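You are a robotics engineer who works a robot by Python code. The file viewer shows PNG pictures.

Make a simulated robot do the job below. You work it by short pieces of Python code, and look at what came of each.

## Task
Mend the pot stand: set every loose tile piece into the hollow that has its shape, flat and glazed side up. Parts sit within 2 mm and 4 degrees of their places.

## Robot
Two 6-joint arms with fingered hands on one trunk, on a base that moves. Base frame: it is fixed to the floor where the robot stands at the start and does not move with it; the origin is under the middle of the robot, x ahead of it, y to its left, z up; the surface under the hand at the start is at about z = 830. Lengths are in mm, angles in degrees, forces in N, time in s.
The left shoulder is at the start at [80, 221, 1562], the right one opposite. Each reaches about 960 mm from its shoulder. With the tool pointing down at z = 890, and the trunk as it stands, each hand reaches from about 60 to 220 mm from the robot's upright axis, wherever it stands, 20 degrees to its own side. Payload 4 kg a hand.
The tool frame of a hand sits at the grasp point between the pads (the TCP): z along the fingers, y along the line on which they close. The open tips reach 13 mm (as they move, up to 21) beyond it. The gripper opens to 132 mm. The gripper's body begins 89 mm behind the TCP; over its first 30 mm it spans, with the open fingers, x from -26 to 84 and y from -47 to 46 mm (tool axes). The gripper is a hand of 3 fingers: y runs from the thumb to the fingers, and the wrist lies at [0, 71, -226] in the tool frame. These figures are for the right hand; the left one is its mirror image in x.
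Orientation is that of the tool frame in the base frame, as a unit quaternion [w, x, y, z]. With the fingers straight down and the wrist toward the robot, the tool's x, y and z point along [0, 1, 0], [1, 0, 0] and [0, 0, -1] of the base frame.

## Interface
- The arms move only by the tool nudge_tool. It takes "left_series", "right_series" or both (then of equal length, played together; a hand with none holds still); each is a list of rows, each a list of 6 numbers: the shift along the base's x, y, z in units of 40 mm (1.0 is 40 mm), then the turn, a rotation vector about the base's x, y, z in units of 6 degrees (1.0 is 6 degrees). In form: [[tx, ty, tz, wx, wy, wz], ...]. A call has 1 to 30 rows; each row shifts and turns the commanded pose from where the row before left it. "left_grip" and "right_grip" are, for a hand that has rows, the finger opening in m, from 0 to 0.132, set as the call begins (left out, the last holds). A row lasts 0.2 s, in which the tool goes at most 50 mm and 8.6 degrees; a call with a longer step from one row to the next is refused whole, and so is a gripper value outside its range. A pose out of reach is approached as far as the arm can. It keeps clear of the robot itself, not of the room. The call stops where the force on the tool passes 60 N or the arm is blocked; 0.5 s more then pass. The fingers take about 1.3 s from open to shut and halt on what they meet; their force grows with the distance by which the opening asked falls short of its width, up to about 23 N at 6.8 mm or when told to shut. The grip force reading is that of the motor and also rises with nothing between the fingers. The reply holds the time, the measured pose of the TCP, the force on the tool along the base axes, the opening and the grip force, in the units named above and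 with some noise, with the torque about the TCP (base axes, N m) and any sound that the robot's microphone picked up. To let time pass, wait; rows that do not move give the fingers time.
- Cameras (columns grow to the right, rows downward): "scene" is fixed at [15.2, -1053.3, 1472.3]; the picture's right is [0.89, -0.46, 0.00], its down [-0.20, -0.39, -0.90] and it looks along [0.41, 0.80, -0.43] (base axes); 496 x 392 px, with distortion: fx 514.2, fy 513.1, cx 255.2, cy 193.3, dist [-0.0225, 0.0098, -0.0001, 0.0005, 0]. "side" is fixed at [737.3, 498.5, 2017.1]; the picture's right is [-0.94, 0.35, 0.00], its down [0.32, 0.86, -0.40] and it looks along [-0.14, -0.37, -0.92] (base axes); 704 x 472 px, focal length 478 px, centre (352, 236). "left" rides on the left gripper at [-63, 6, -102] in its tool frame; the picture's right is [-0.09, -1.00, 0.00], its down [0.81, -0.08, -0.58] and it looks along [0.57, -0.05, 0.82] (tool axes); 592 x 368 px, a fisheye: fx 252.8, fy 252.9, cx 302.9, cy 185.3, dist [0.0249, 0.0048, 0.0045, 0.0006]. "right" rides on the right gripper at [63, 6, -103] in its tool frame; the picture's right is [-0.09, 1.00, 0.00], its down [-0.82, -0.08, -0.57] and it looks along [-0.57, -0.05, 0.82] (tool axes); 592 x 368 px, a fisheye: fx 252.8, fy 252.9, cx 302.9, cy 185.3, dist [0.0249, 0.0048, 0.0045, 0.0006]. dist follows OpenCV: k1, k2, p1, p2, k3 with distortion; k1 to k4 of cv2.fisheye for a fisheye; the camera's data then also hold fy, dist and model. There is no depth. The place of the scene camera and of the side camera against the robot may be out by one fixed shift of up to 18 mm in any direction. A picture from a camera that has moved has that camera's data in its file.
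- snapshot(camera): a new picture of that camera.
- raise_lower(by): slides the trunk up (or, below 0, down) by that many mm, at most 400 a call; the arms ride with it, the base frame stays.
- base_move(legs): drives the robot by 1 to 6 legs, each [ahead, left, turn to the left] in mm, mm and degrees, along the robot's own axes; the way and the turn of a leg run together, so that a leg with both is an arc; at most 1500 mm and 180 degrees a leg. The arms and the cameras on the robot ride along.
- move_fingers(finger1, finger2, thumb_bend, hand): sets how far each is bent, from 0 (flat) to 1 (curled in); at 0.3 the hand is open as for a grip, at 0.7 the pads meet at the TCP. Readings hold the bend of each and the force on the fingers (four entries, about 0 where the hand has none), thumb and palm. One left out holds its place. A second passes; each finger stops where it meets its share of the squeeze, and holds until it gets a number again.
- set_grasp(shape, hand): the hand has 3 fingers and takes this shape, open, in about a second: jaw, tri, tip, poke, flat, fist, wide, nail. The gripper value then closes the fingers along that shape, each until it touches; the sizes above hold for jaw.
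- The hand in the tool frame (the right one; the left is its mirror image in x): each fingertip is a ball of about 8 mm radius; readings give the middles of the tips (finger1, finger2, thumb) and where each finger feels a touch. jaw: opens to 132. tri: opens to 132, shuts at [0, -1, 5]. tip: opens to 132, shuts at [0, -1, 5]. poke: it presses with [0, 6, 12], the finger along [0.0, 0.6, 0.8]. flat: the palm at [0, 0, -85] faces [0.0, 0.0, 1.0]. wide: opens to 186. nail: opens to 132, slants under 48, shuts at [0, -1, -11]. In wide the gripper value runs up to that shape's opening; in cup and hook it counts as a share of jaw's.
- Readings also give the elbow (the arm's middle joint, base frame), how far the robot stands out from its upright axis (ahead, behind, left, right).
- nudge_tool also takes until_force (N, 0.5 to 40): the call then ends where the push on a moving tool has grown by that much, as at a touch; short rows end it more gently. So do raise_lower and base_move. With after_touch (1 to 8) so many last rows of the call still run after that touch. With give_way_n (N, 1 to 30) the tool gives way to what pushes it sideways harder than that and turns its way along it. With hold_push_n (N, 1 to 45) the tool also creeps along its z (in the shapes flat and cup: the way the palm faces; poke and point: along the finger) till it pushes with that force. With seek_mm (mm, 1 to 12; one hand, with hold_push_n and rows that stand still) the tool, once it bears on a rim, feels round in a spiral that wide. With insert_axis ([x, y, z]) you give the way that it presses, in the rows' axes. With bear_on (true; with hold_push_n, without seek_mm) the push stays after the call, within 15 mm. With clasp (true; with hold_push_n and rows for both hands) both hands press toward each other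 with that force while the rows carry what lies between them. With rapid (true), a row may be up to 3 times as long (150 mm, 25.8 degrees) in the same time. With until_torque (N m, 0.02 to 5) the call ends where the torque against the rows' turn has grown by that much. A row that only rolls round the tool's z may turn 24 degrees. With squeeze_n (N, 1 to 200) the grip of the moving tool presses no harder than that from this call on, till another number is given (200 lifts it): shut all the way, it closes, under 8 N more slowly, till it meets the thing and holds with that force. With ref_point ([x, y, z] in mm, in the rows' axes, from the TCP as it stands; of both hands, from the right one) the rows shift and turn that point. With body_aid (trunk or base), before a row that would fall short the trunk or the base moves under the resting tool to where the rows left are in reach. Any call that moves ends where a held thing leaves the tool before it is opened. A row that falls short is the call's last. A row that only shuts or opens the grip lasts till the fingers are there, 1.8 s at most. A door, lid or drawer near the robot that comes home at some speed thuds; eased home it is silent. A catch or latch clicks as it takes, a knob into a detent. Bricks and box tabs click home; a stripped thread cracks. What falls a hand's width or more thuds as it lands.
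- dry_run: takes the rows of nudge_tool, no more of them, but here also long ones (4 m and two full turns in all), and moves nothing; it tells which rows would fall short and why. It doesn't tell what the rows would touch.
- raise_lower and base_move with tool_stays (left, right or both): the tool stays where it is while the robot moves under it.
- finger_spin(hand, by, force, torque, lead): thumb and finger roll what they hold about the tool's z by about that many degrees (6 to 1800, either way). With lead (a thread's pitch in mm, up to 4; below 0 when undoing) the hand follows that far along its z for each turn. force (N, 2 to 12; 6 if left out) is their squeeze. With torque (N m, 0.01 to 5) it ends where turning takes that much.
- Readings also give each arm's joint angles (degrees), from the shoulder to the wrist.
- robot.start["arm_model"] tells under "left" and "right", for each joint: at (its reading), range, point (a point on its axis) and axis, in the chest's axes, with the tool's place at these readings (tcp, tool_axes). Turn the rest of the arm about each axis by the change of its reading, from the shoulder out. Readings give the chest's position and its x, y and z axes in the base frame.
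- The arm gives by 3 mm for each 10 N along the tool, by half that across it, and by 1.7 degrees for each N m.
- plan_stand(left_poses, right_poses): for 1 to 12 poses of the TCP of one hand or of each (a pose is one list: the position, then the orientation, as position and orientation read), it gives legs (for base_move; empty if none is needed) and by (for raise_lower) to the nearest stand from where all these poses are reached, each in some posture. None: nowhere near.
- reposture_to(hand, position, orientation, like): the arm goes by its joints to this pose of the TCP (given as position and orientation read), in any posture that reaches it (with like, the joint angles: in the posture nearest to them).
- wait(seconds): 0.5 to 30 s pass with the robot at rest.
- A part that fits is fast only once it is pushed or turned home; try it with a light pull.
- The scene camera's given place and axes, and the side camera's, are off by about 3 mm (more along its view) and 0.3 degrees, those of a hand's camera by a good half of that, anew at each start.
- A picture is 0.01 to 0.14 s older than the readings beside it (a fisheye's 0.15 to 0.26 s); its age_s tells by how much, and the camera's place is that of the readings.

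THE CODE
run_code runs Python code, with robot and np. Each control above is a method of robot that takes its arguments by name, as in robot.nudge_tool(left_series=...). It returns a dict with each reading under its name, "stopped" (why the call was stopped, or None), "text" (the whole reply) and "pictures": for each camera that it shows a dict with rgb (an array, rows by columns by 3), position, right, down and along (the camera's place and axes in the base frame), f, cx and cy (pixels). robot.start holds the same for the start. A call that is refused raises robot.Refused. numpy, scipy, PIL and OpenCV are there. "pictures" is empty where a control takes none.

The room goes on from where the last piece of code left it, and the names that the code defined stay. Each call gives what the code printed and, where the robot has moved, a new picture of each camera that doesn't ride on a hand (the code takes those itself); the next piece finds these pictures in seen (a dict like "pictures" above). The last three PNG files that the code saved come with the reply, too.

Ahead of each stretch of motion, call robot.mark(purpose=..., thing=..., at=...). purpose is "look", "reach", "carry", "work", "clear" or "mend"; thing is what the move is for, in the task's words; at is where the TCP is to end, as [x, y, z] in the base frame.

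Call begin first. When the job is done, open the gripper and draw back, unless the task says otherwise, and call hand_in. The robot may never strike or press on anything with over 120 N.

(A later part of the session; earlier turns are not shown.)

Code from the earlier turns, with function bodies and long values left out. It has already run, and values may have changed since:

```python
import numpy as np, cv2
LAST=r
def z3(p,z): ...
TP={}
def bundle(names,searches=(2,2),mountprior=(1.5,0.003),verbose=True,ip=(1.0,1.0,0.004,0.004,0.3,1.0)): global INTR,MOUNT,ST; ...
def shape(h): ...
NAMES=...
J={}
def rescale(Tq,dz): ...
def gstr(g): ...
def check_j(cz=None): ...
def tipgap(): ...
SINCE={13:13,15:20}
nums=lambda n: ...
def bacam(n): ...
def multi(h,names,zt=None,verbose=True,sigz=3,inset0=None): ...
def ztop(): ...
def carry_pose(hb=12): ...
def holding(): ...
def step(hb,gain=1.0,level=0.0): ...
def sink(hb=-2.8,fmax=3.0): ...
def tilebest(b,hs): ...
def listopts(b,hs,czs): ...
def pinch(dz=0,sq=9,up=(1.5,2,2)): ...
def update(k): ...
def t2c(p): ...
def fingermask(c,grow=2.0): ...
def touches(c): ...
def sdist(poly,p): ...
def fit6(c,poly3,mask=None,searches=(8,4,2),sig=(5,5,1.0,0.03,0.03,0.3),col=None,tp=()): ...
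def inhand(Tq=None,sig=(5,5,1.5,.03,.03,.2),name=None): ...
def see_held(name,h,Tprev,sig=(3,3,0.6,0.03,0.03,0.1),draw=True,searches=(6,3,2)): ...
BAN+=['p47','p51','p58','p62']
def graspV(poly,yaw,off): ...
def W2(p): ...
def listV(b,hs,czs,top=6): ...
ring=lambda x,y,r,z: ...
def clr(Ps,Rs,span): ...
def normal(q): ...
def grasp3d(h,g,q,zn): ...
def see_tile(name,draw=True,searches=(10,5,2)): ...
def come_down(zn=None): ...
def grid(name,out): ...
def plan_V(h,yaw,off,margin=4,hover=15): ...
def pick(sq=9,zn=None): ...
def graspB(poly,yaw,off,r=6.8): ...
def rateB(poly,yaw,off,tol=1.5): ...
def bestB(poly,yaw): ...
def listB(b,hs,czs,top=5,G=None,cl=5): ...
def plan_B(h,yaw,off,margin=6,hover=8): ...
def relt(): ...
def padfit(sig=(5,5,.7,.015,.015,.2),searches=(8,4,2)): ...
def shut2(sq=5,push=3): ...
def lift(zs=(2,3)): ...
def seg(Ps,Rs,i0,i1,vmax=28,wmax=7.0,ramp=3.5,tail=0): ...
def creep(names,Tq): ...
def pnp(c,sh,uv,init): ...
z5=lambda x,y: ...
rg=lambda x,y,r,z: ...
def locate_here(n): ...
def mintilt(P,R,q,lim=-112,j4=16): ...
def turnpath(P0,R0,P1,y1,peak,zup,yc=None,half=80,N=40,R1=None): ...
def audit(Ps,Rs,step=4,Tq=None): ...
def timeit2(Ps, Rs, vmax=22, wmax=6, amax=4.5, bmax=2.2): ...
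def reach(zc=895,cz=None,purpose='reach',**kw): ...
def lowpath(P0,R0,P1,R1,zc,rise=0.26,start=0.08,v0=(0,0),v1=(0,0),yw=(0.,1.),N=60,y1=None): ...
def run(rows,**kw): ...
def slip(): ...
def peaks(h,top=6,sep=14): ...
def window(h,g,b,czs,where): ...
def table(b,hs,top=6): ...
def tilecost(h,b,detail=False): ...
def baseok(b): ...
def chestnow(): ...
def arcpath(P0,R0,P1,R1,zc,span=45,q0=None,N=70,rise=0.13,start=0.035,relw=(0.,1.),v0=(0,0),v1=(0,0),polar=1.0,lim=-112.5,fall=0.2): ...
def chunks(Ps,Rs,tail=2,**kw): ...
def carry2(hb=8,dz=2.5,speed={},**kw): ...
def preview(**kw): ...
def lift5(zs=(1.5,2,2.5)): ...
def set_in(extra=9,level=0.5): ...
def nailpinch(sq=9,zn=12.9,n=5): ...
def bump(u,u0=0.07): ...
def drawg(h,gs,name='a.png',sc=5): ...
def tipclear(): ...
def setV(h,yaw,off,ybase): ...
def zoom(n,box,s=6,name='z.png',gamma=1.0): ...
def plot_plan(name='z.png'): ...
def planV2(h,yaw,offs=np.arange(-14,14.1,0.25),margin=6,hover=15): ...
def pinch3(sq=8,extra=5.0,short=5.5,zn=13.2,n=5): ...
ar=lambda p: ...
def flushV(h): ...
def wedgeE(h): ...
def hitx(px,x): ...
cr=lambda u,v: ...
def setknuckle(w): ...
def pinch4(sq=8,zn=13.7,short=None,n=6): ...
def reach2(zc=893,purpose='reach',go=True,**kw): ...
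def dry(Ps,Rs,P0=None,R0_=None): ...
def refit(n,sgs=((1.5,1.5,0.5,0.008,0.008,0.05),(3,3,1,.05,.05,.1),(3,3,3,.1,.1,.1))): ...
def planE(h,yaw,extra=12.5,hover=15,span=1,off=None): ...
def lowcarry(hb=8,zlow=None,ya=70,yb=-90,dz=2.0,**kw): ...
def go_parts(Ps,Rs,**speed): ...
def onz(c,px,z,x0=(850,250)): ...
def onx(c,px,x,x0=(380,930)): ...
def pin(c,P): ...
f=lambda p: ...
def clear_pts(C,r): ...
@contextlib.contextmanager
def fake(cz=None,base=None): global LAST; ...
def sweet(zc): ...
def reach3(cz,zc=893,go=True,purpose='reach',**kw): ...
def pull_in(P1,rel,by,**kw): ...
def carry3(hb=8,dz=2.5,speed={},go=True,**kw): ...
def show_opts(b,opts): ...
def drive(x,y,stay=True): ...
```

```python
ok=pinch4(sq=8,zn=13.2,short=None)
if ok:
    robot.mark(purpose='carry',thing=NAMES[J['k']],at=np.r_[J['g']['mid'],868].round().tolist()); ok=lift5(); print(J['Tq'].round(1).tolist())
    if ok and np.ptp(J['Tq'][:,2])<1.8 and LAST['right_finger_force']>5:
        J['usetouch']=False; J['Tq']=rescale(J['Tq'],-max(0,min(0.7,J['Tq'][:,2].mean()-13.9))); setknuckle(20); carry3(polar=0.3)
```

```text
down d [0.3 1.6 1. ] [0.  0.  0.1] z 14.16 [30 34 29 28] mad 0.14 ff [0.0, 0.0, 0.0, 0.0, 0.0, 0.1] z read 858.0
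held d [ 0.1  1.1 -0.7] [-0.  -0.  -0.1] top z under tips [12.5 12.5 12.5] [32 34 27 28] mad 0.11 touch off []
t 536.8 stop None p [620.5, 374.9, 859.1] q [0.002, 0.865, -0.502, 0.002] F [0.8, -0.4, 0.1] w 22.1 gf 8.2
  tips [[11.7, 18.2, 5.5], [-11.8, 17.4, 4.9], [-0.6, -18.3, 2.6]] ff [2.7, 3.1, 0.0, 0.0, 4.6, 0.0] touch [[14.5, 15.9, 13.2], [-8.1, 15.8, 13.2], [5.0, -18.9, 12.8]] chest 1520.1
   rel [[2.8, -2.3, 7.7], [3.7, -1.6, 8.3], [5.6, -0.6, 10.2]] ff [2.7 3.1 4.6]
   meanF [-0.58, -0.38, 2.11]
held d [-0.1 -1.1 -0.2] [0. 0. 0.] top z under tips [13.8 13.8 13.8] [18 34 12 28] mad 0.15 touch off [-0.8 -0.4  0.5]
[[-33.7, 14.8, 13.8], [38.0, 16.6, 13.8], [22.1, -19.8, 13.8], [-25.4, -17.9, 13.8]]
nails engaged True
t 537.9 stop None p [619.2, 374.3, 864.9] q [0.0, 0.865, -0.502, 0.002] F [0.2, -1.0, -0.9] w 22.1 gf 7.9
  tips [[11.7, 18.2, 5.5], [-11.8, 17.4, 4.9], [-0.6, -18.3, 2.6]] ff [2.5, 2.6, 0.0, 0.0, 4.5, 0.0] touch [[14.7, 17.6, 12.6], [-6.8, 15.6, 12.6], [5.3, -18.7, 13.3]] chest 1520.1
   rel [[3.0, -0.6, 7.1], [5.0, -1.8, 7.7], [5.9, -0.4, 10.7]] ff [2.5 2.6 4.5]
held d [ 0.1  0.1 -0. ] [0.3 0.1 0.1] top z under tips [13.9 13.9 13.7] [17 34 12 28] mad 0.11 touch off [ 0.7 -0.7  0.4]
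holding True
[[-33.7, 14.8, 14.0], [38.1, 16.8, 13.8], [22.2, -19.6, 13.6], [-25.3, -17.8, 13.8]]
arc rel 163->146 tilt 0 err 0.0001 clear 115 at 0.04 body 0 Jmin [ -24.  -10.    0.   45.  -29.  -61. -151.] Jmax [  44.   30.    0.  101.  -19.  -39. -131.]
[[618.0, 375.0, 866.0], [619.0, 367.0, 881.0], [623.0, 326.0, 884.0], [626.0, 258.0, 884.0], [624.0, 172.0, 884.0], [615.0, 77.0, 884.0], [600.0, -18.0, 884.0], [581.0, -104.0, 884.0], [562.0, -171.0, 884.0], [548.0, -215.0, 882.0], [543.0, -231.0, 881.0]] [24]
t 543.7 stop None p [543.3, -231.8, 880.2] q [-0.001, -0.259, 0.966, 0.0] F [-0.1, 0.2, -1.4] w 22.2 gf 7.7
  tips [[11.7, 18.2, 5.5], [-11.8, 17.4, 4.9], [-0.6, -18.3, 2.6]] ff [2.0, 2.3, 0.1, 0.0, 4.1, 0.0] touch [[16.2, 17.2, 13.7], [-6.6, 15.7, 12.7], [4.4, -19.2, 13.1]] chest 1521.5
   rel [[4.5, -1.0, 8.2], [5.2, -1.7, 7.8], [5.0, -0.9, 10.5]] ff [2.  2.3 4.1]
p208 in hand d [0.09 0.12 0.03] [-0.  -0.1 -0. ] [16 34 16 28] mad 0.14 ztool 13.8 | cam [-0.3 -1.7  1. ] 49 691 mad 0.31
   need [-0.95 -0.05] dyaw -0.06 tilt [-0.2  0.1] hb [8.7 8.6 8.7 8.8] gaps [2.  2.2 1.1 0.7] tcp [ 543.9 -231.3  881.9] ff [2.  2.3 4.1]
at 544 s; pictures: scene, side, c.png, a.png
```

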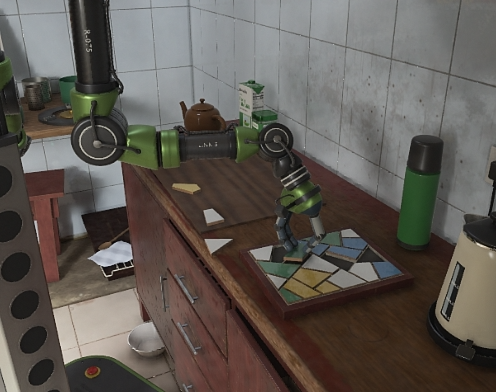

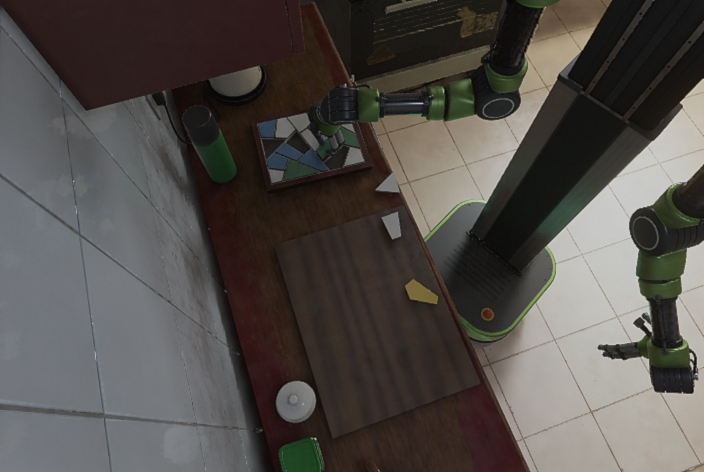

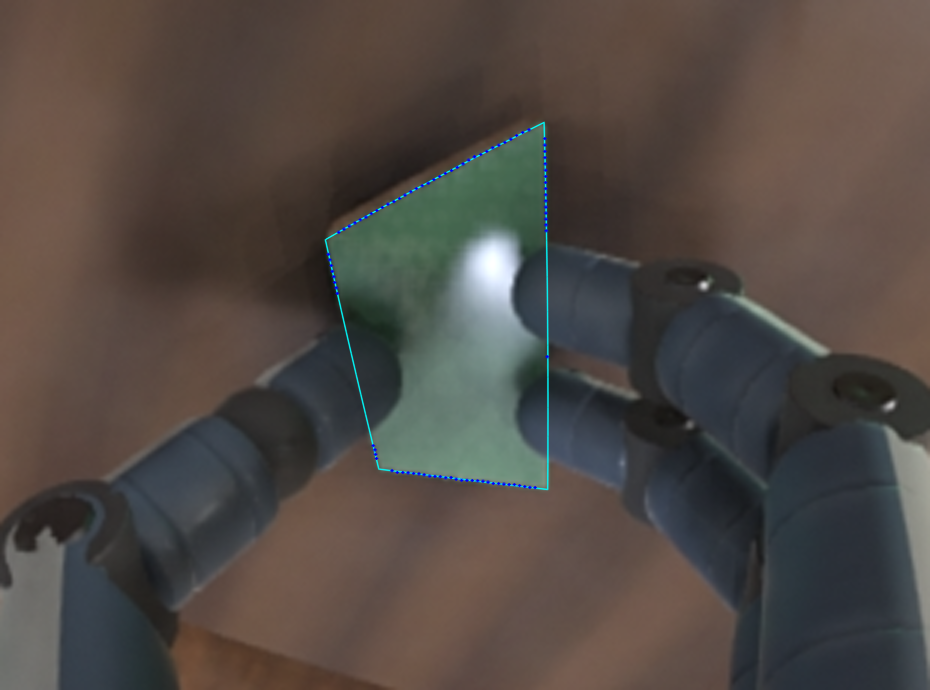

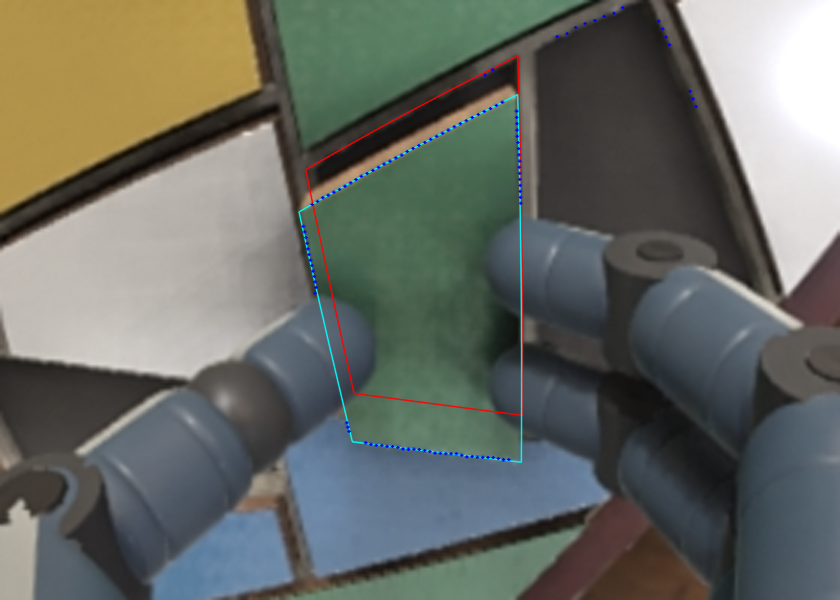

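```python
d=set_in(extra=10,level=0.6)
```

```text
p209 in hand d [-0.07 -0.13  0.04] [-0.   0.  -0.1] [16 34 17 28] mad 0.17 ztool 13.9 | cam [ 0.  -0.3 -0.7] 88 702 mad 0.21
   need [ 0.51 -0.43] dyaw -0.16 tilt [-0.2  0.1] hb [1.7 1.5 1.6 1.7] gaps [0.9 1.5 2.1 1.9] tcp [ 542.4 -230.9  874.8] ff [2.  2.2 4.1]
   cmd [-0.91 -0.07 -6.85  0.04  0.11 -0.06] got [-1.6   0.46 -7.03]
p210 in hand d [0.02 0.03 0.06] [-0.1 -0.4 -0. ] [16 34 17 28] mad 0.14 ztool 13.9 | cam [ 0.2  0.2 -0.7] 69 716 mad 0.21
   need [0.27 0.26] dyaw -0.15 tilt [-0.4 -0.3] hb [-2.6 -3.2 -3.1 -2.7] gaps [1.6 1.1 1.4 1.9] tcp [ 542.6 -231.6  870.3] ff [2.  2.3 4.1]
   sunk got [ 0.25 -0.76 -4.52]
t 548.0 stop None p [541.7, -231.7, 878.6] q [-0.001, -0.259, 0.966, 0.0] F [0.2, 0.4, 0.7] w 28.5 gf 0.0
  tips [[12.0, 23.3, 5.9], [-11.6, 23.0, 5.4], [0.0, -22.8, 4.4]] ff [0.0, 0.0, 0.0, 0.0, 0.0, 0.1] touch None chest 1521.5
p211 H18 free: d [-0.28 -0.36 -0.48] [ 1.6 -0.3 -0.2] res 0.14 | flat: d [-0.43 -0.46] yaw -0.2 res 0.19 [57 34 23 28] | ribs 52 721 mad 0.40
at 548 s; pictures: scene, side, a.png, b.png
```

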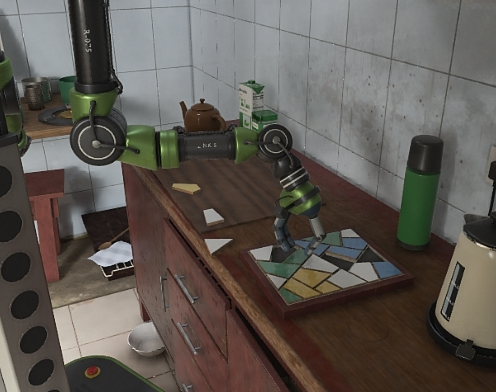

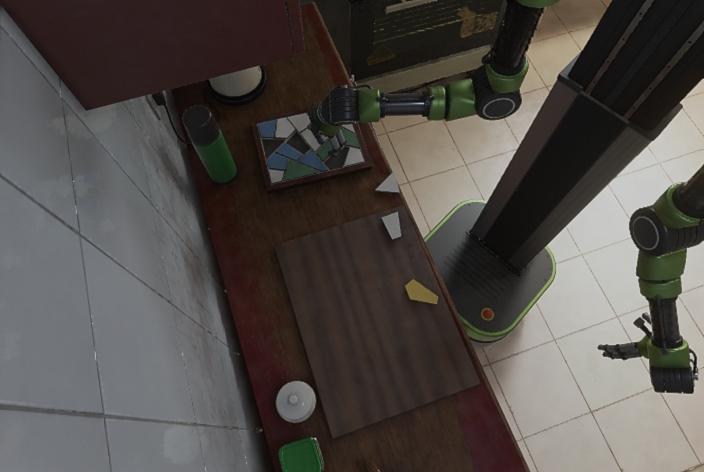

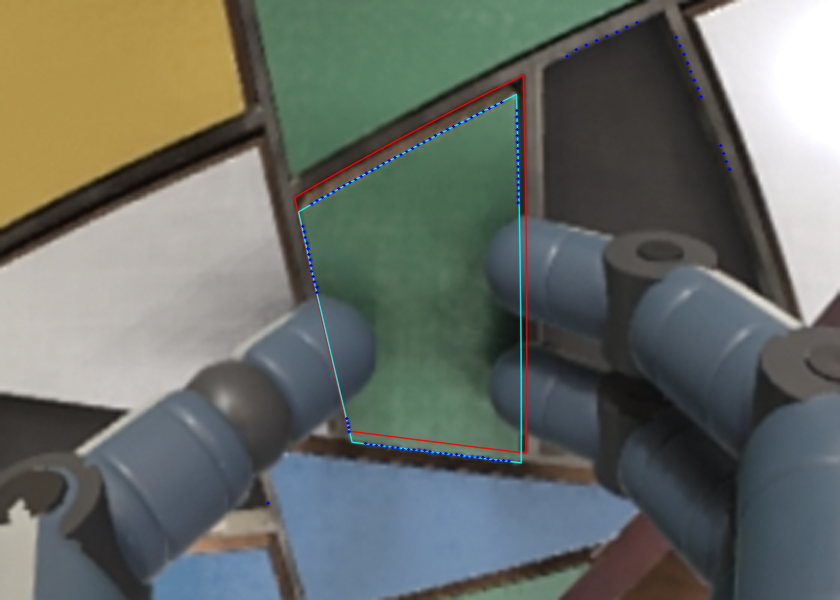

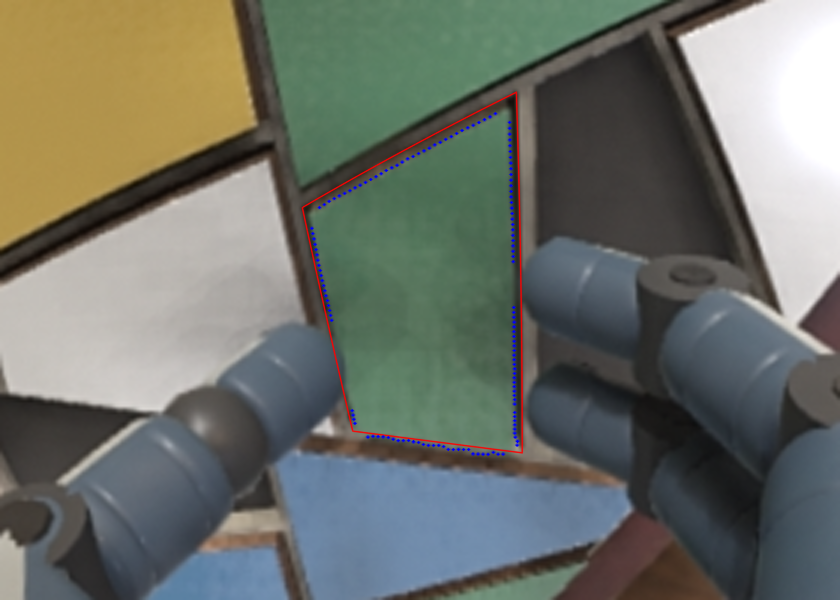

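```python
for n in ('p199','p202','p208','p211'):
    if n not in BAN: BAN.append(n)
bundle(BAN,searches=(2,2),ip=(0.5,0.5,0.002,0.002,0.3,1.0),verbose=False)
for h in (3,7,18): multi(h,[n for n in BAN if nums(n)>=SINCE[h]])
planE(8,-155); tipclear(); check_j(); _=reach2(go=False,polar=0.2)
for kw in ({},dict(relw=(0.0,0.9)),dict(relw=(0.0,0.85),v1=(-15,0))):
    Ps,Rs=preview(**kw); print(np.array(Ps)[::7].round().tolist())
```

```text
z 850.45 w 2.43 wb 1.35 h 4.95 mount [-0.24  0.61 -0.95] [-0.   -0.15 -0.11] intr [-0.2252 -0.7266  0.0015 -0.0009 -0.0276  0.0959]
H3 views 5 dxy [ 0.44 -0.06] ztop 853.77 tilt [ 0.3 -0.7] yaw 0.5 inset 0.03 mad 0.18
H7 views 3 dxy [-0.04 -0.32] ztop 853.87 tilt [ 0.9 -0.6] yaw -0.2 inset -0.01 mad 0.21
H18 views 1 dxy [-0.52 -0.43] ztop 854.05 tilt [ 1.1 -0.4] yaw -0.2 inset 0.01 mad 0.16
wD yaw -156.0 off -1.0 w 39.9 ang 9 worst 9 ds 3.5 com 2.8 nang [8. 8. 9.] edges [1, 1, 3] cost 11
open 35.4
tips to other tiles []
  hover True [ -10.  -25.   -0.  110.  -31.  -57. -127.] clear 407 body 0
  pick True [ -10.  -24.   -0.  107.  -32.  -55. -126.] clear 407 body 0
  over True [ 61.   6.   0.  83.  36. -70. 114.] clear 113 body 0
  place True [ 61.   6.   0.  80.  37. -68. 112.] clear 113 body 0
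arc rel 146->148 tilt 0 err 0.0001 clear 214 at 0.00 body 2 Jmin [ -10.  -25.    0.   99.  -31.  -63. -131.] Jmax [  44.   -9.    0.  113.  -29.  -57. -128.]
False 12 [[542.0, -231.0, 879.0], [539.0, -221.0, 893.0], [530.0, -182.0, 893.0], [515.0, -126.0, 893.0], [495.0, -65.0, 893.0], [474.0, -9.0, 893.0], [457.0, 31.0, 889.0], [450.0, 47.0, 873.0]]
arc rel 148->-128 tilt 2 err 0.0001 clear 3 at 0.69 body 0 Jmin [ -10.  -24.   -0.   26.  -40. -107. -127.] Jmax [ 61.  43.  -0. 109.  40. -56. 114.]
False [28, 27]
[[450.0, 47.0, 863.0], [465.0, 50.0, 880.0], [535.0, 59.0, 883.0], [640.0, 52.0, 883.0], [718.0, 6.0, 883.0], [728.0, -67.0, 884.0], [723.0, -141.0, 884.0], [704.0, -208.0, 883.0], [662.0, -253.0, 883.0], [625.0, -276.0, 882.0], [610.0, -283.0, 880.0]]
arc rel 148->-128 tilt 2 err 0.0001 clear 25 at 0.61 body 0 Jmin [ -10.  -24.   -0.   25.  -40. -106. -130.] Jmax [ 61.  43.  -0. 110.  40. -56. 114.]
True [29, 29]
[[450.0, 47.0, 863.0], [464.0, 49.0, 880.0], [531.0, 58.0, 883.0], [632.0, 50.0, 883.0], [714.0, 6.0, 884.0], [728.0, -67.0, 884.0], [721.0, -141.0, 884.0], [692.0, -205.0, 883.0], [654.0, -250.0, 883.0], [622.0, -275.0, 882.0], [610.0, -283.0, 880.0]]
arc rel 148->-128 tilt 2 err 0.0001 clear 32 at 0.58 body 0 Jmin [ -10.  -24.   -0.   25.  -40. -106. -130.] Jmax [ 61.  43.  -0. 110.  40. -56. 114.]
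True [28, 30]
[[450.0, 47.0, 863.0], [465.0, 50.0, 880.0], [535.0, 59.0, 883.0], [640.0, 52.0, 883.0], [718.0, 6.0, 884.0], [728.0, -67.0, 884.0], [720.0, -141.0, 883.0], [688.0, -205.0, 883.0], [639.0, -249.0, 883.0], [611.0, -275.0, 882.0], [610.0, -283.0, 880.0]]
at 548 s; pictures: none, as the robot has not moved
```

```python
Ps,Rs=reach2(go=False,polar=1.0,zc=890)
if J['arcok']: q,m=reach2(polar=1.0,zc=890)
```

```text
arc rel 146->148 tilt 0 err 0.0001 clear 214 at 0.00 body 0 Jmin [ -10.  -24.    0.   99.  -31.  -63. -131.] Jmax [  44.   -9.    0.  112.  -29.  -57. -128.]
True 12 [[542.0, -231.0, 879.0], [543.0, -219.0, 890.0], [546.0, -174.0, 890.0], [539.0, -111.0, 890.0], [518.0, -47.0, 890.0], [489.0, 4.0, 890.0], [462.0, 36.0, 887.0], [450.0, 47.0, 873.0]]
arc rel 146->148 tilt 0 err 0.0001 clear 214 at 0.00 body 0 Jmin [ -10.  -24.    0.   99.  -31.  -63. -131.] Jmax [  44.   -9.    0.  112.  -29.  -57. -128.]
True 12 [[542.0, -231.0, 879.0], [543.0, -219.0, 890.0], [546.0, -174.0, 890.0], [539.0, -111.0, 890.0], [518.0, -47.0, 890.0], [489.0, 4.0, 890.0], [462.0, 36.0, 887.0], [450.0, 47.0, 873.0]]
t 550.5 stop None p [450.6, 45.8, 871.8] q [-0.004, -0.666, 0.746, -0.002] F [0.1, 0.2, -0.3] w 35.0 gf 0.0
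  tips [[12.0, 26.5, 6.4], [-11.1, 25.6, 4.2], [0.3, -26.8, 4.0]] ff [0.1, 0.1, 0.0, 0.1, 0.0, 0.0] touch None chest 1521.5
tile wD d [-1.8  4.7 -2.4] rot [ 0.  -0.   0.1] [20 65 42 62] mad 0.18
[[-41.8, -13.3, 30.3], [-39.7, 11.9, 30.3], [31.5, 22.0, 30.8], [25.0, -24.8, 30.7]]
at 551 s; pictures: scene, side, a.png
```

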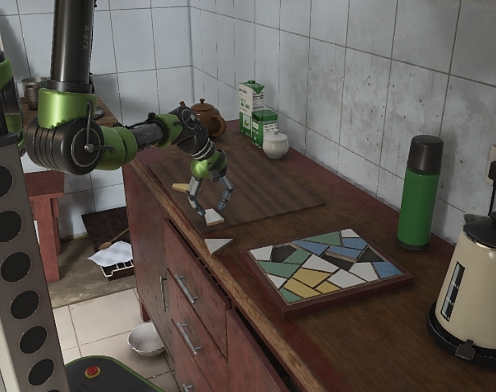

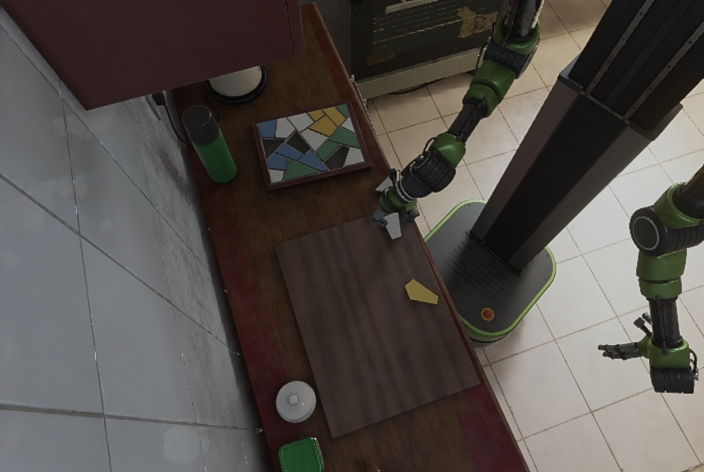

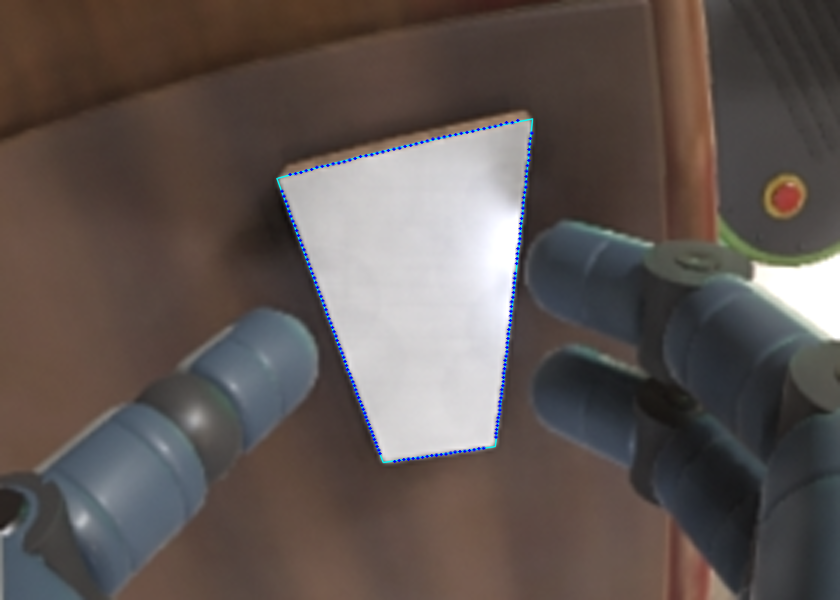

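```python
ok=pinch4(sq=8,zn=12.9,short=None)
if ok:
    robot.mark(purpose='carry',thing=NAMES[J['k']],at=np.r_[J['g']['mid'],868].round().tolist()); ok=lift5(); print(J['Tq'].round(1).tolist())
    setknuckle(24); _=carry3(go=False,relw=(0.0,0.85),v1=(-10,0))
```

```text
down d [ 1.4 -1.1 -1.3] [-0.  -0.2  0. ] z 11.58 [20 66 42 45] mad 0.14 ff [0.0, 0.0, 0.1, 0.0, 2.0, 0.0] z read 856.1
held d [ 0.3  0.  -1.7] [ 0.  -0.   0.1] top z under tips [11.3 11.2 11.2] [20 56 42 46] mad 0.14 touch off []
t 554.3 stop None p [450.6, 48.1, 857.3] q [-0.002, -0.665, 0.747, 0.0] F [-0.8, 0.3, 3.3] w 26.2 gf 7.8
  tips [[12.8, 19.0, 4.2], [-11.7, 16.0, 3.8], [0.4, -20.9, 3.5]] ff [3.2, 1.8, 0.0, 0.0, 3.6, 0.1] touch [[13.0, 16.8, 11.9], [-7.2, 14.3, 11.6], [4.2, -22.8, 12.7]] chest 1520.3
   rel [[0.2, -2.2, 7.7], [4.5, -1.7, 7.8], [3.8, -1.9, 9.2]] ff [3.2 1.8 3.6]
   meanF [-0.54, 0.3, 2.14]
held d [ 0.1 -1.2 -0.9] [-0.   0.   0.1] top z under tips [13.1 13.  13.1] [20 19 42 38] mad 0.12 touch off [-0.7 -0.2  0.8]
[[-37.5, -15.9, 13.0], [-35.6, 9.4, 12.9], [35.5, 20.1, 13.2], [29.4, -26.7, 13.3]]
nails engaged False
at 554 s; pictures: scene, side, c.png
```

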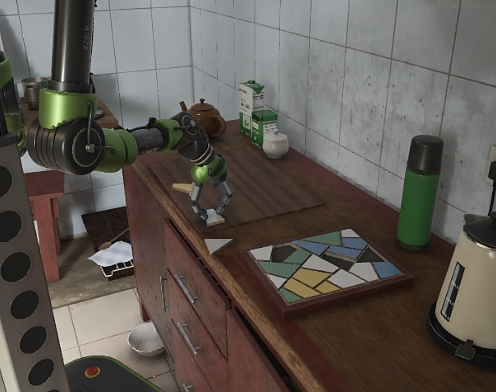

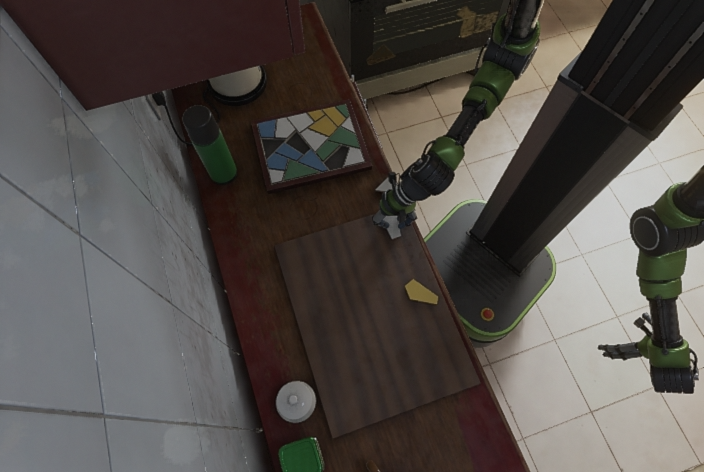

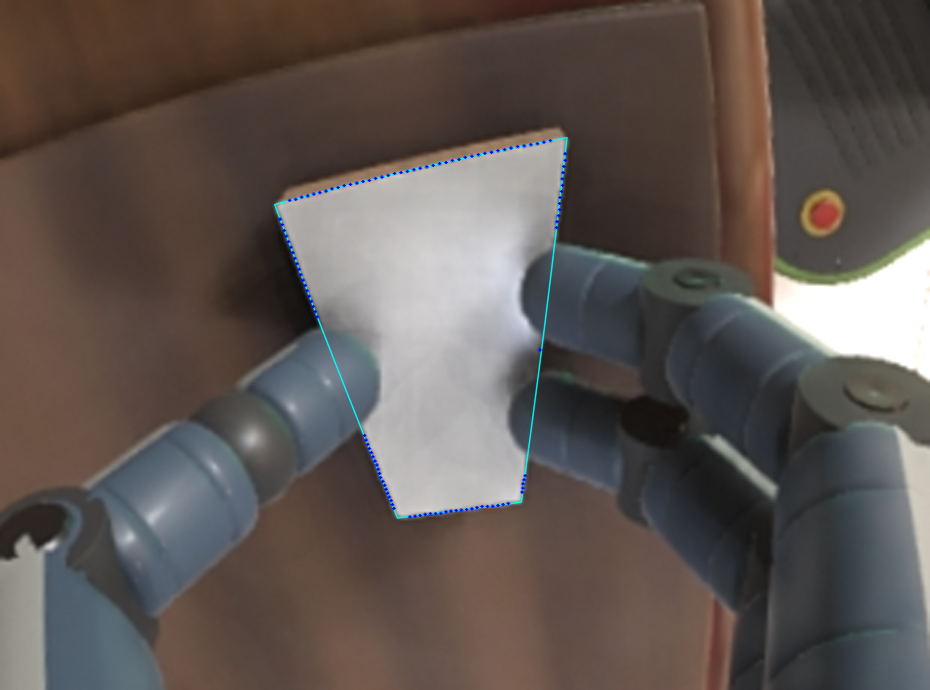

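```python
robot.mark(purpose='carry',thing=NAMES[J['k']],at=np.r_[J['g']['mid'],868].round().tolist()); ok=lift5((1.5,2.5,3)); print(J['Tq'].round(1).tolist())
setknuckle(24); _=carry3(go=False,relw=(0.0,0.85),v1=(-10,0))
```

```text
t 555.5 stop None p [451.2, 47.7, 863.0] q [-0.002, -0.665, 0.747, 0.0] F [0.2, -0.2, 0.3] w 26.2 gf 7.8
  tips [[12.8, 19.0, 4.2], [-11.7, 16.0, 3.8], [0.4, -20.9, 3.5]] ff [2.4, 1.7, 0.1, 0.1, 4.2, 0.1] touch [[14.3, 17.3, 12.9], [-7.1, 14.1, 13.0], [5.2, -22.1, 13.7]] chest 1520.3
   rel [[1.5, -1.7, 8.7], [4.6, -1.9, 9.2], [4.8, -1.2, 10.2]] ff [2.4 1.7 4.2]
held d [ 0.2 -0.1  0.4] [ 0.1  0.1 -0.2] top z under tips [13.5 13.5 13.5] [20 20 42 37] mad 0.11 touch off [-0.2 -0.3 -0.2]
holding True
[[-37.3, -15.9, 13.4], [-35.4, 9.4, 13.4], [35.8, 19.9, 13.6], [29.5, -26.9, 13.5]]
arc rel 148->-128 tilt 2 err 0.0001 clear 32 at 0.71 body 0 Jmin [ -10.  -24.    0.   24.  -40. -106. -130.] Jmax [ 61.  44.   0. 110.  40. -57. 114.]
[[451.0, 48.0, 865.0], [465.0, 51.0, 881.0], [536.0, 60.0, 883.0], [641.0, 53.0, 883.0], [719.0, 7.0, 884.0], [729.0, -67.0, 884.0], [721.0, -142.0, 884.0], [689.0, -205.0, 883.0], [643.0, -250.0, 883.0], [613.0, -275.0, 882.0], [608.0, -283.0, 881.0]] [28, 30]
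at 556 s; pictures: scene, side, c.png
```

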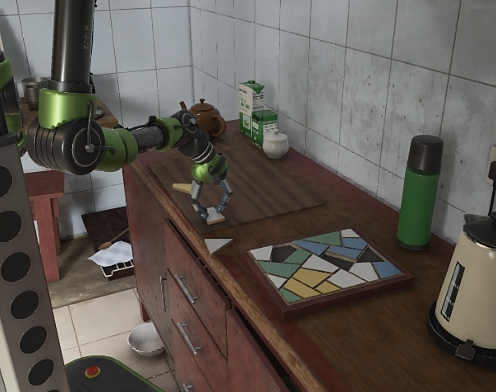

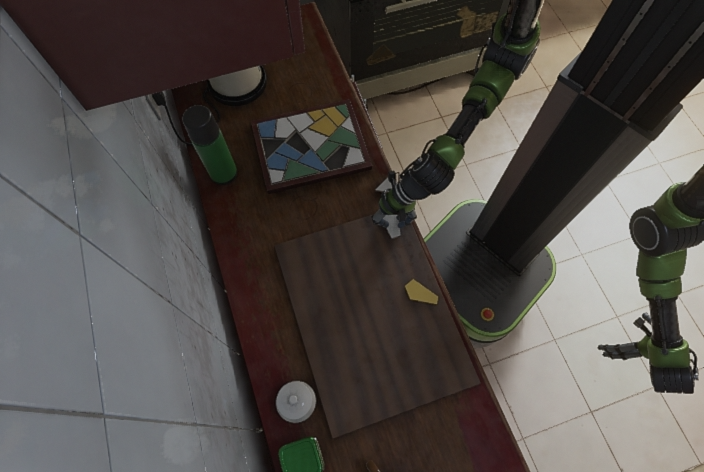

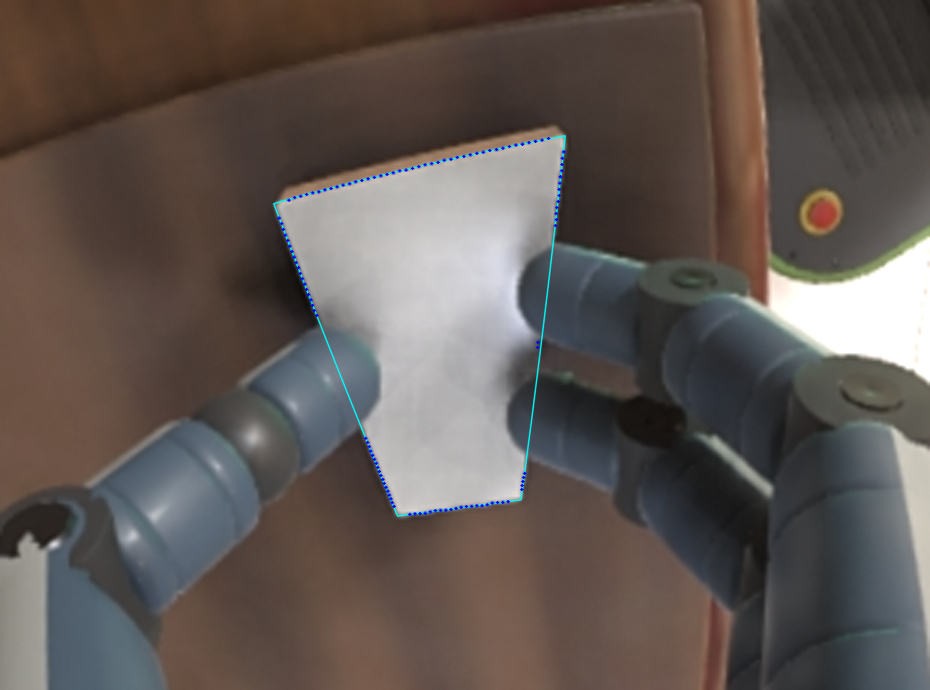

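```python
J['usetouch']=False
carry3(relw=(0.0,0.85),v1=(-10,0))
```

```text
arc rel 148->-128 tilt 2 err 0.0001 clear 32 at 0.71 body 0 Jmin [ -10.  -24.    0.   24.  -40. -106. -130.] Jmax [ 61.  44.   0. 110.  40. -57. 114.]
[[451.0, 48.0, 865.0], [465.0, 51.0, 881.0], [536.0, 60.0, 883.0], [641.0, 53.0, 883.0], [719.0, 7.0, 884.0], [729.0, -67.0, 884.0], [721.0, -142.0, 884.0], [689.0, -205.0, 883.0], [643.0, -250.0, 883.0], [613.0, -275.0, 882.0], [608.0, -283.0, 881.0]] [28, 30]
t 562.3 stop None p [728.6, -46.5, 883.2] q [0.013, 0.635, 0.772, 0.013] F [0.1, 1.4, -0.3] w 26.1 gf 8.5
  tips [[12.8, 19.0, 4.2], [-11.7, 16.0, 3.8], [0.4, -20.9, 3.5]] ff [2.2, 1.6, 0.0, 0.1, 3.7, 0.0] touch [[16.1, 17.6, 13.0], [-6.9, 13.4, 13.6], [4.1, -22.3, 13.1]] chest 1520.3
t 568.3 stop None p [607.2, -284.0, 880.0] q [0.0, 0.841, -0.541, -0.001] F [0.3, 0.5, 0.3] w 26.0 gf 8.0
  tips [[12.8, 19.0, 4.2], [-11.7, 16.0, 3.8], [0.4, -20.9, 3.5]] ff [1.9, 1.5, 0.1, 0.0, 3.6, 0.0] touch [[16.3, 18.3, 13.2], [-6.8, 13.6, 12.8], [5.7, -22.0, 13.4]] chest 1520.3
   rel [[3.5, -0.7, 9.0], [4.9, -2.4, 9.0], [5.3, -1.1, 9.9]] ff [1.9 1.5 3.6]
p217 in hand d [0.12 0.34 0.3 ] [-0.1  0.6 -0. ] [20 20 42 32] mad 0.16 ztool 13.8 | cam [ 0.2  0.7 -0.8] 307 526 mad 0.33
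   need [ 1.23 -0.99] dyaw -0.68 tilt [-0.1  0.2] hb [8.8 8.8 9.  9. ] gaps [-0.1  0.1  2.7  1.5] tcp [ 607.3 -282.1  881.8] ff [1.9 1.5 3.6]
at 568 s; pictures: scene, side, a.png
```

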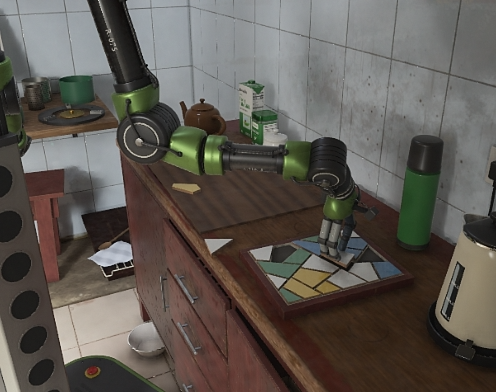

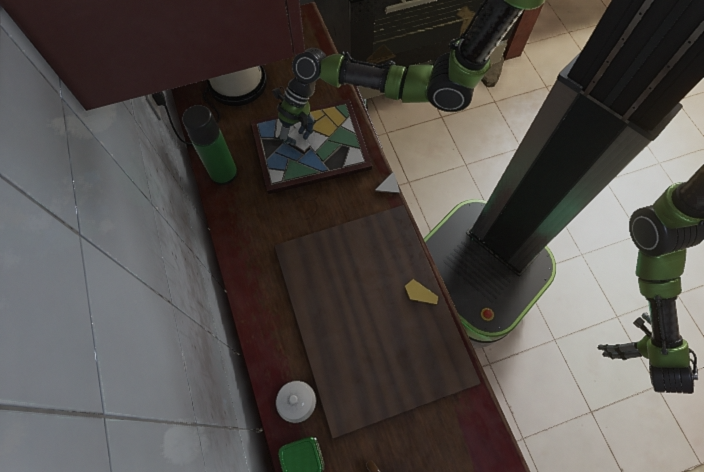

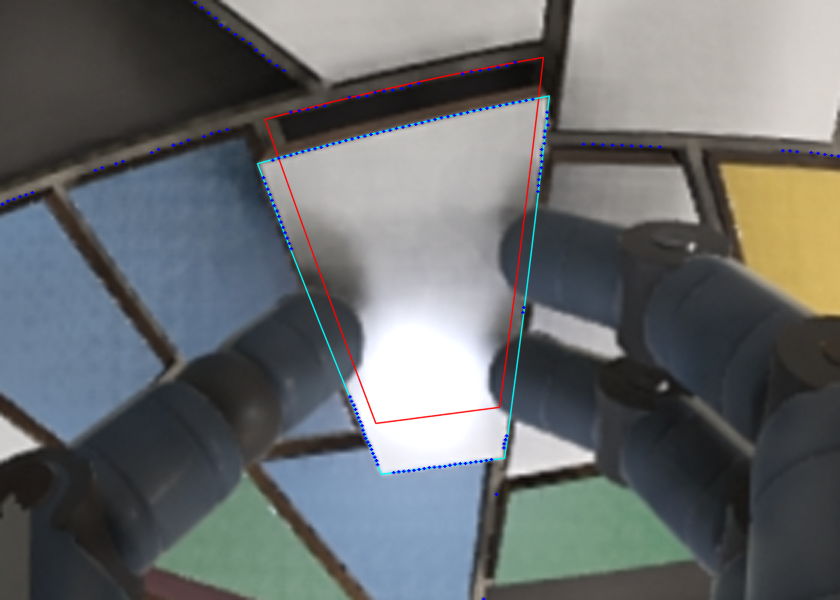

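```python
d=set_in(extra=10,level=0.6)
```

```text
p218 in hand d [-0.   -0.12  0.13] [-0.   0.1  0.1] [20 20 42 35] mad 0.18 ztool 13.9 | cam [-0.   0.6 -0.8] 279 541 mad 0.35
   need [0.15 0.87] dyaw 0.59 tilt [0.1 0.4] hb [1.3 1.4 1.8 1.6] gaps [2.1 0.7 0.6 1.7] tcp [ 608.4 -283.9  874.6] ff [2.  1.5 3.5]
   cmd [ 1.25 -0.99 -7.    0.12  0.05 -0.68] got [ 1.06 -1.8  -7.25]
p219 in hand d [-0.07  0.03  0.03] [ 0.  -0.2 -0. ] [20 20 42 34] mad 0.13 ztool 14.0 | cam [-0.4  0.7  1.5] 278 543 mad 0.33
   need [0.11 0.24] dyaw 0.08 tilt [0.2 0.2] hb [1.5 1.6 1.8 1.6] gaps [1.7 1.2 1.3 1.6] tcp [ 608.5 -283.4  874.7] ff [2.  1.5 3.6]
   cmd [ 0.11  0.63  0.26 -0.    0.    0.44] got [0.1  0.52 0.17]
p220 in hand d [-0.1   0.03  0.09] [ 0.1 -0.3 -0.1] [20 20 42 35] mad 0.09 ztool 14.0 | cam [-0.  -0.1  0.4] 255 550 mad 0.32
   need [-0.21  0.21] dyaw -0.01 tilt [ 0.3 -0.1] hb [-3.  -3.  -3.2 -3.4] gaps [1.8 1.6 1.2 1.3] tcp [ 608.9 -283.5  870. ] ff [1.9 1.6 3.6]
   sunk got [ 0.42 -0.1  -4.71]
t 573.7 stop None p [609.4, -283.5, 877.6] q [0.001, 0.838, -0.545, -0.004] F [0.4, -0.1, 0.4] w 33.5 gf 0.1
  tips [[12.2, 24.6, 5.0], [-12.7, 23.9, 5.0], [0.8, -25.2, 3.6]] ff [0.1, 0.0, 0.1, 0.1, 0.0, 0.0] touch None chest 1520.3
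p221 H8 free: d [-0.09 -0.71 -0.02] [ 0.1 -0.2  0.2] res 0.13 | flat: d [-0.08 -0.71] yaw 0.2 res 0.13 [19 66 41 52] | ribs 310 572 mad 0.33
at 574 s; pictures: scene, side, a.png, b.png
```

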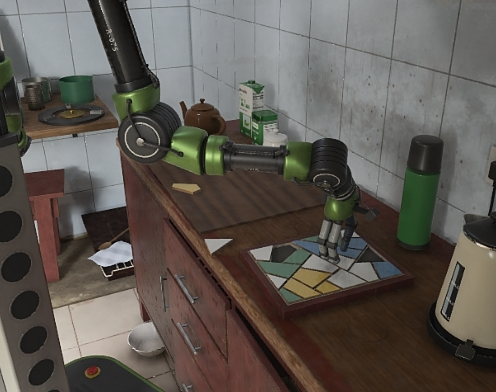

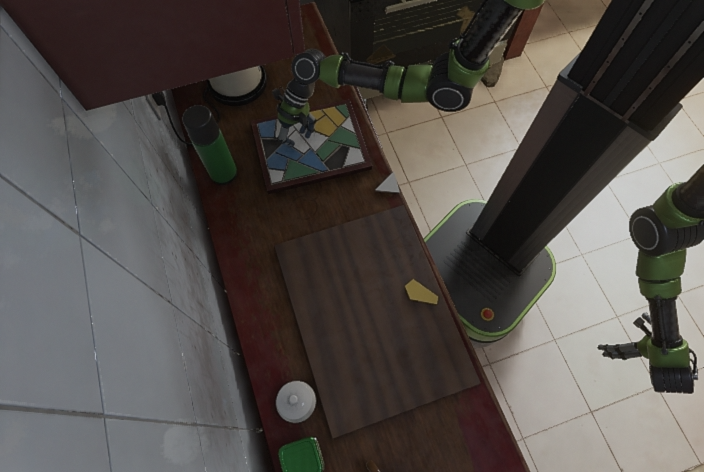

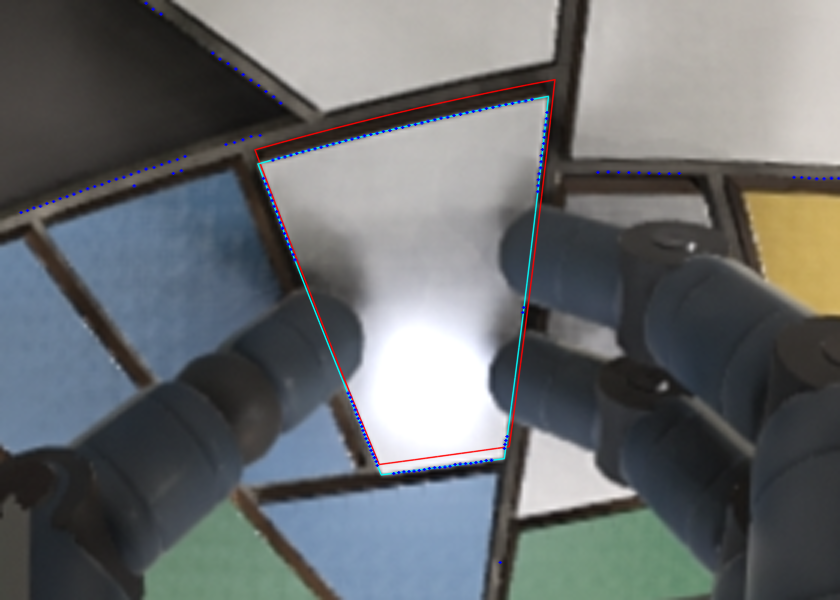

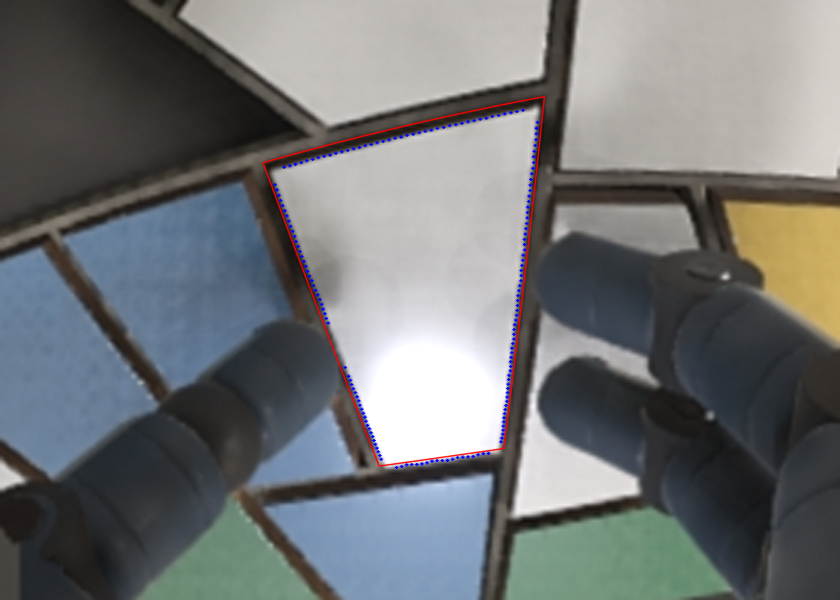

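```python
for off in (-4,-5,-6,-7,-8,-10.5):
    g=graspV(shape(2),118.6,off); g['cost']=0; P1,R=grasp3d(2,g,z3(TP['y5'],845),13.5); print(gstr(g),((z3(TP['y5'],845)-P1)@R)[:,:2].round(1).tolist())
for by in (-10,-20,-30): print(by); show_opts((37,by,26,1520.3),[(2,118.6),(9,-58.2)])
```

```text
yaw 118.6 off -4.0 w 47.3 ang 7 worst 7 ds -7.3 com -2.8 nang [26.  0.  0.] edges [1, -1, 3] cost 0 [[-37.4, 3.5], [-7.6, 23.2], [53.1, -5.9], [44.5, -24.3], [-31.0, -24.4]]
yaw 118.6 off -5.0 w 46.9 ang 10 worst 10 ds -6.4 com -3.8 nang [26. 33.  0.] edges [1, 0, 3] cost 0 [[-36.4, 3.7], [-6.6, 23.4], [54.1, -5.7], [45.5, -24.1], [-30.0, -24.2]]
yaw 118.6 off -6.0 w 46.2 ang 10 worst 10 ds -5.2 com -4.8 nang [26. 33.  0.] edges [1, 0, 3] cost 0 [[-35.4, 4.1], [-5.6, 23.7], [55.1, -5.3], [46.5, -23.8], [-29.0, -23.9]]
yaw 118.6 off -7.0 w 45.6 ang 9 worst 9 ds -4.1 com -5.9 nang [26. 33.  0.] edges [1, 0, 3] cost 0 [[-34.4, 4.4], [-4.6, 24.1], [56.1, -5.0], [47.5, -23.4], [-28.0, -23.5]]
yaw 118.6 off -8.0 w 44.9 ang 9 worst 9 ds -3.0 com -6.9 nang [26. 33.  0.] edges [1, 0, 3] cost 0 [[-33.4, 4.7], [-3.6, 24.4], [57.1, -4.7], [48.5, -23.1], [-27.0, -23.2]]
yaw 118.6 off -10.5 w 43.3 ang 8 worst 8 ds -0.1 com -9.4 nang [26. 33.  0.] edges [1, 0, 3] cost 0 [[-30.9, 5.6], [-1.1, 25.2], [59.6, -3.8], [51.0, -22.3], [-24.5, -22.4]]
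-10
   y5 118.6  | pick rel  -26 J1 -30 J4  36 J6 -108 J7   23 b0 | hov rel  -26 J1 -30 J4  43 J6 -112 J7   24 b0 | place rel  123 J1  18 J4 101 J6  -75 J7 -105 b0 | over rel  123 J1  18 J4 104 J6  -77 J7 -106 b0
   wE -58.2  | pick rel   93 J1 -17 J4 104 J6  -94 J7  -74 b0 | hov rel   93 J1 -17 J4 107 J6  -96 J7  -76 b0 | place rel  -43 J1  46 J4  42 J6 -106 J7   38 b0 | over rel  -43 J1  46 J4  47 J6 -109 J7   40 b0
-20
   y5 118.6  | pick rel  -27 J1 -30 J4  31 J6 -105 J7   23 b0 | hov rel  -27 J1 -30 J4  39 J6 -110 J7   24 b0 | place rel  121 J1  16 J4 101 J6  -76 J7 -103 b0 | over rel  121 J1  16 J4 104 J6  -78 J7 -105 b0
   wE -58.2  | pick rel   90 J1 -19 J4 103 J6  -95 J7  -73 b0 | hov rel   90 J1 -19 J4 106 J6  -97 J7  -75 b0 | place rel  -44 J1  45 J4  44 J6 -106 J7   39 b0 | over rel  -44 J1  45 J4  49 J6 -110 J7   41 b0
-30
   y5 118.6  | pick rel  -28 J1 -31 J4  22 J6 -101 J7   22 b0 | hov rel  -28 J1 -31 J4  33 J6 -108 J7   24 b0 | place rel  119 J1  14 J4 101 J6  -77 J7 -101 b0 | over rel  119 J1  14 J4 104 J6  -79 J7 -103 b0
   wE -58.2  | pick rel   88 J1 -20 J4 102 J6  -96 J7  -72 b0 | hov rel   88 J1 -20 J4 105 J6  -98 J7  -73 b0 | place rel  -46 J1  44 J4  45 J6 -106 J7   41 b0 | over rel  -46 J1  44 J4  50 J6 -110 J7   42 b0
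at 574 s; pictures: none, as the robot has not moved
```

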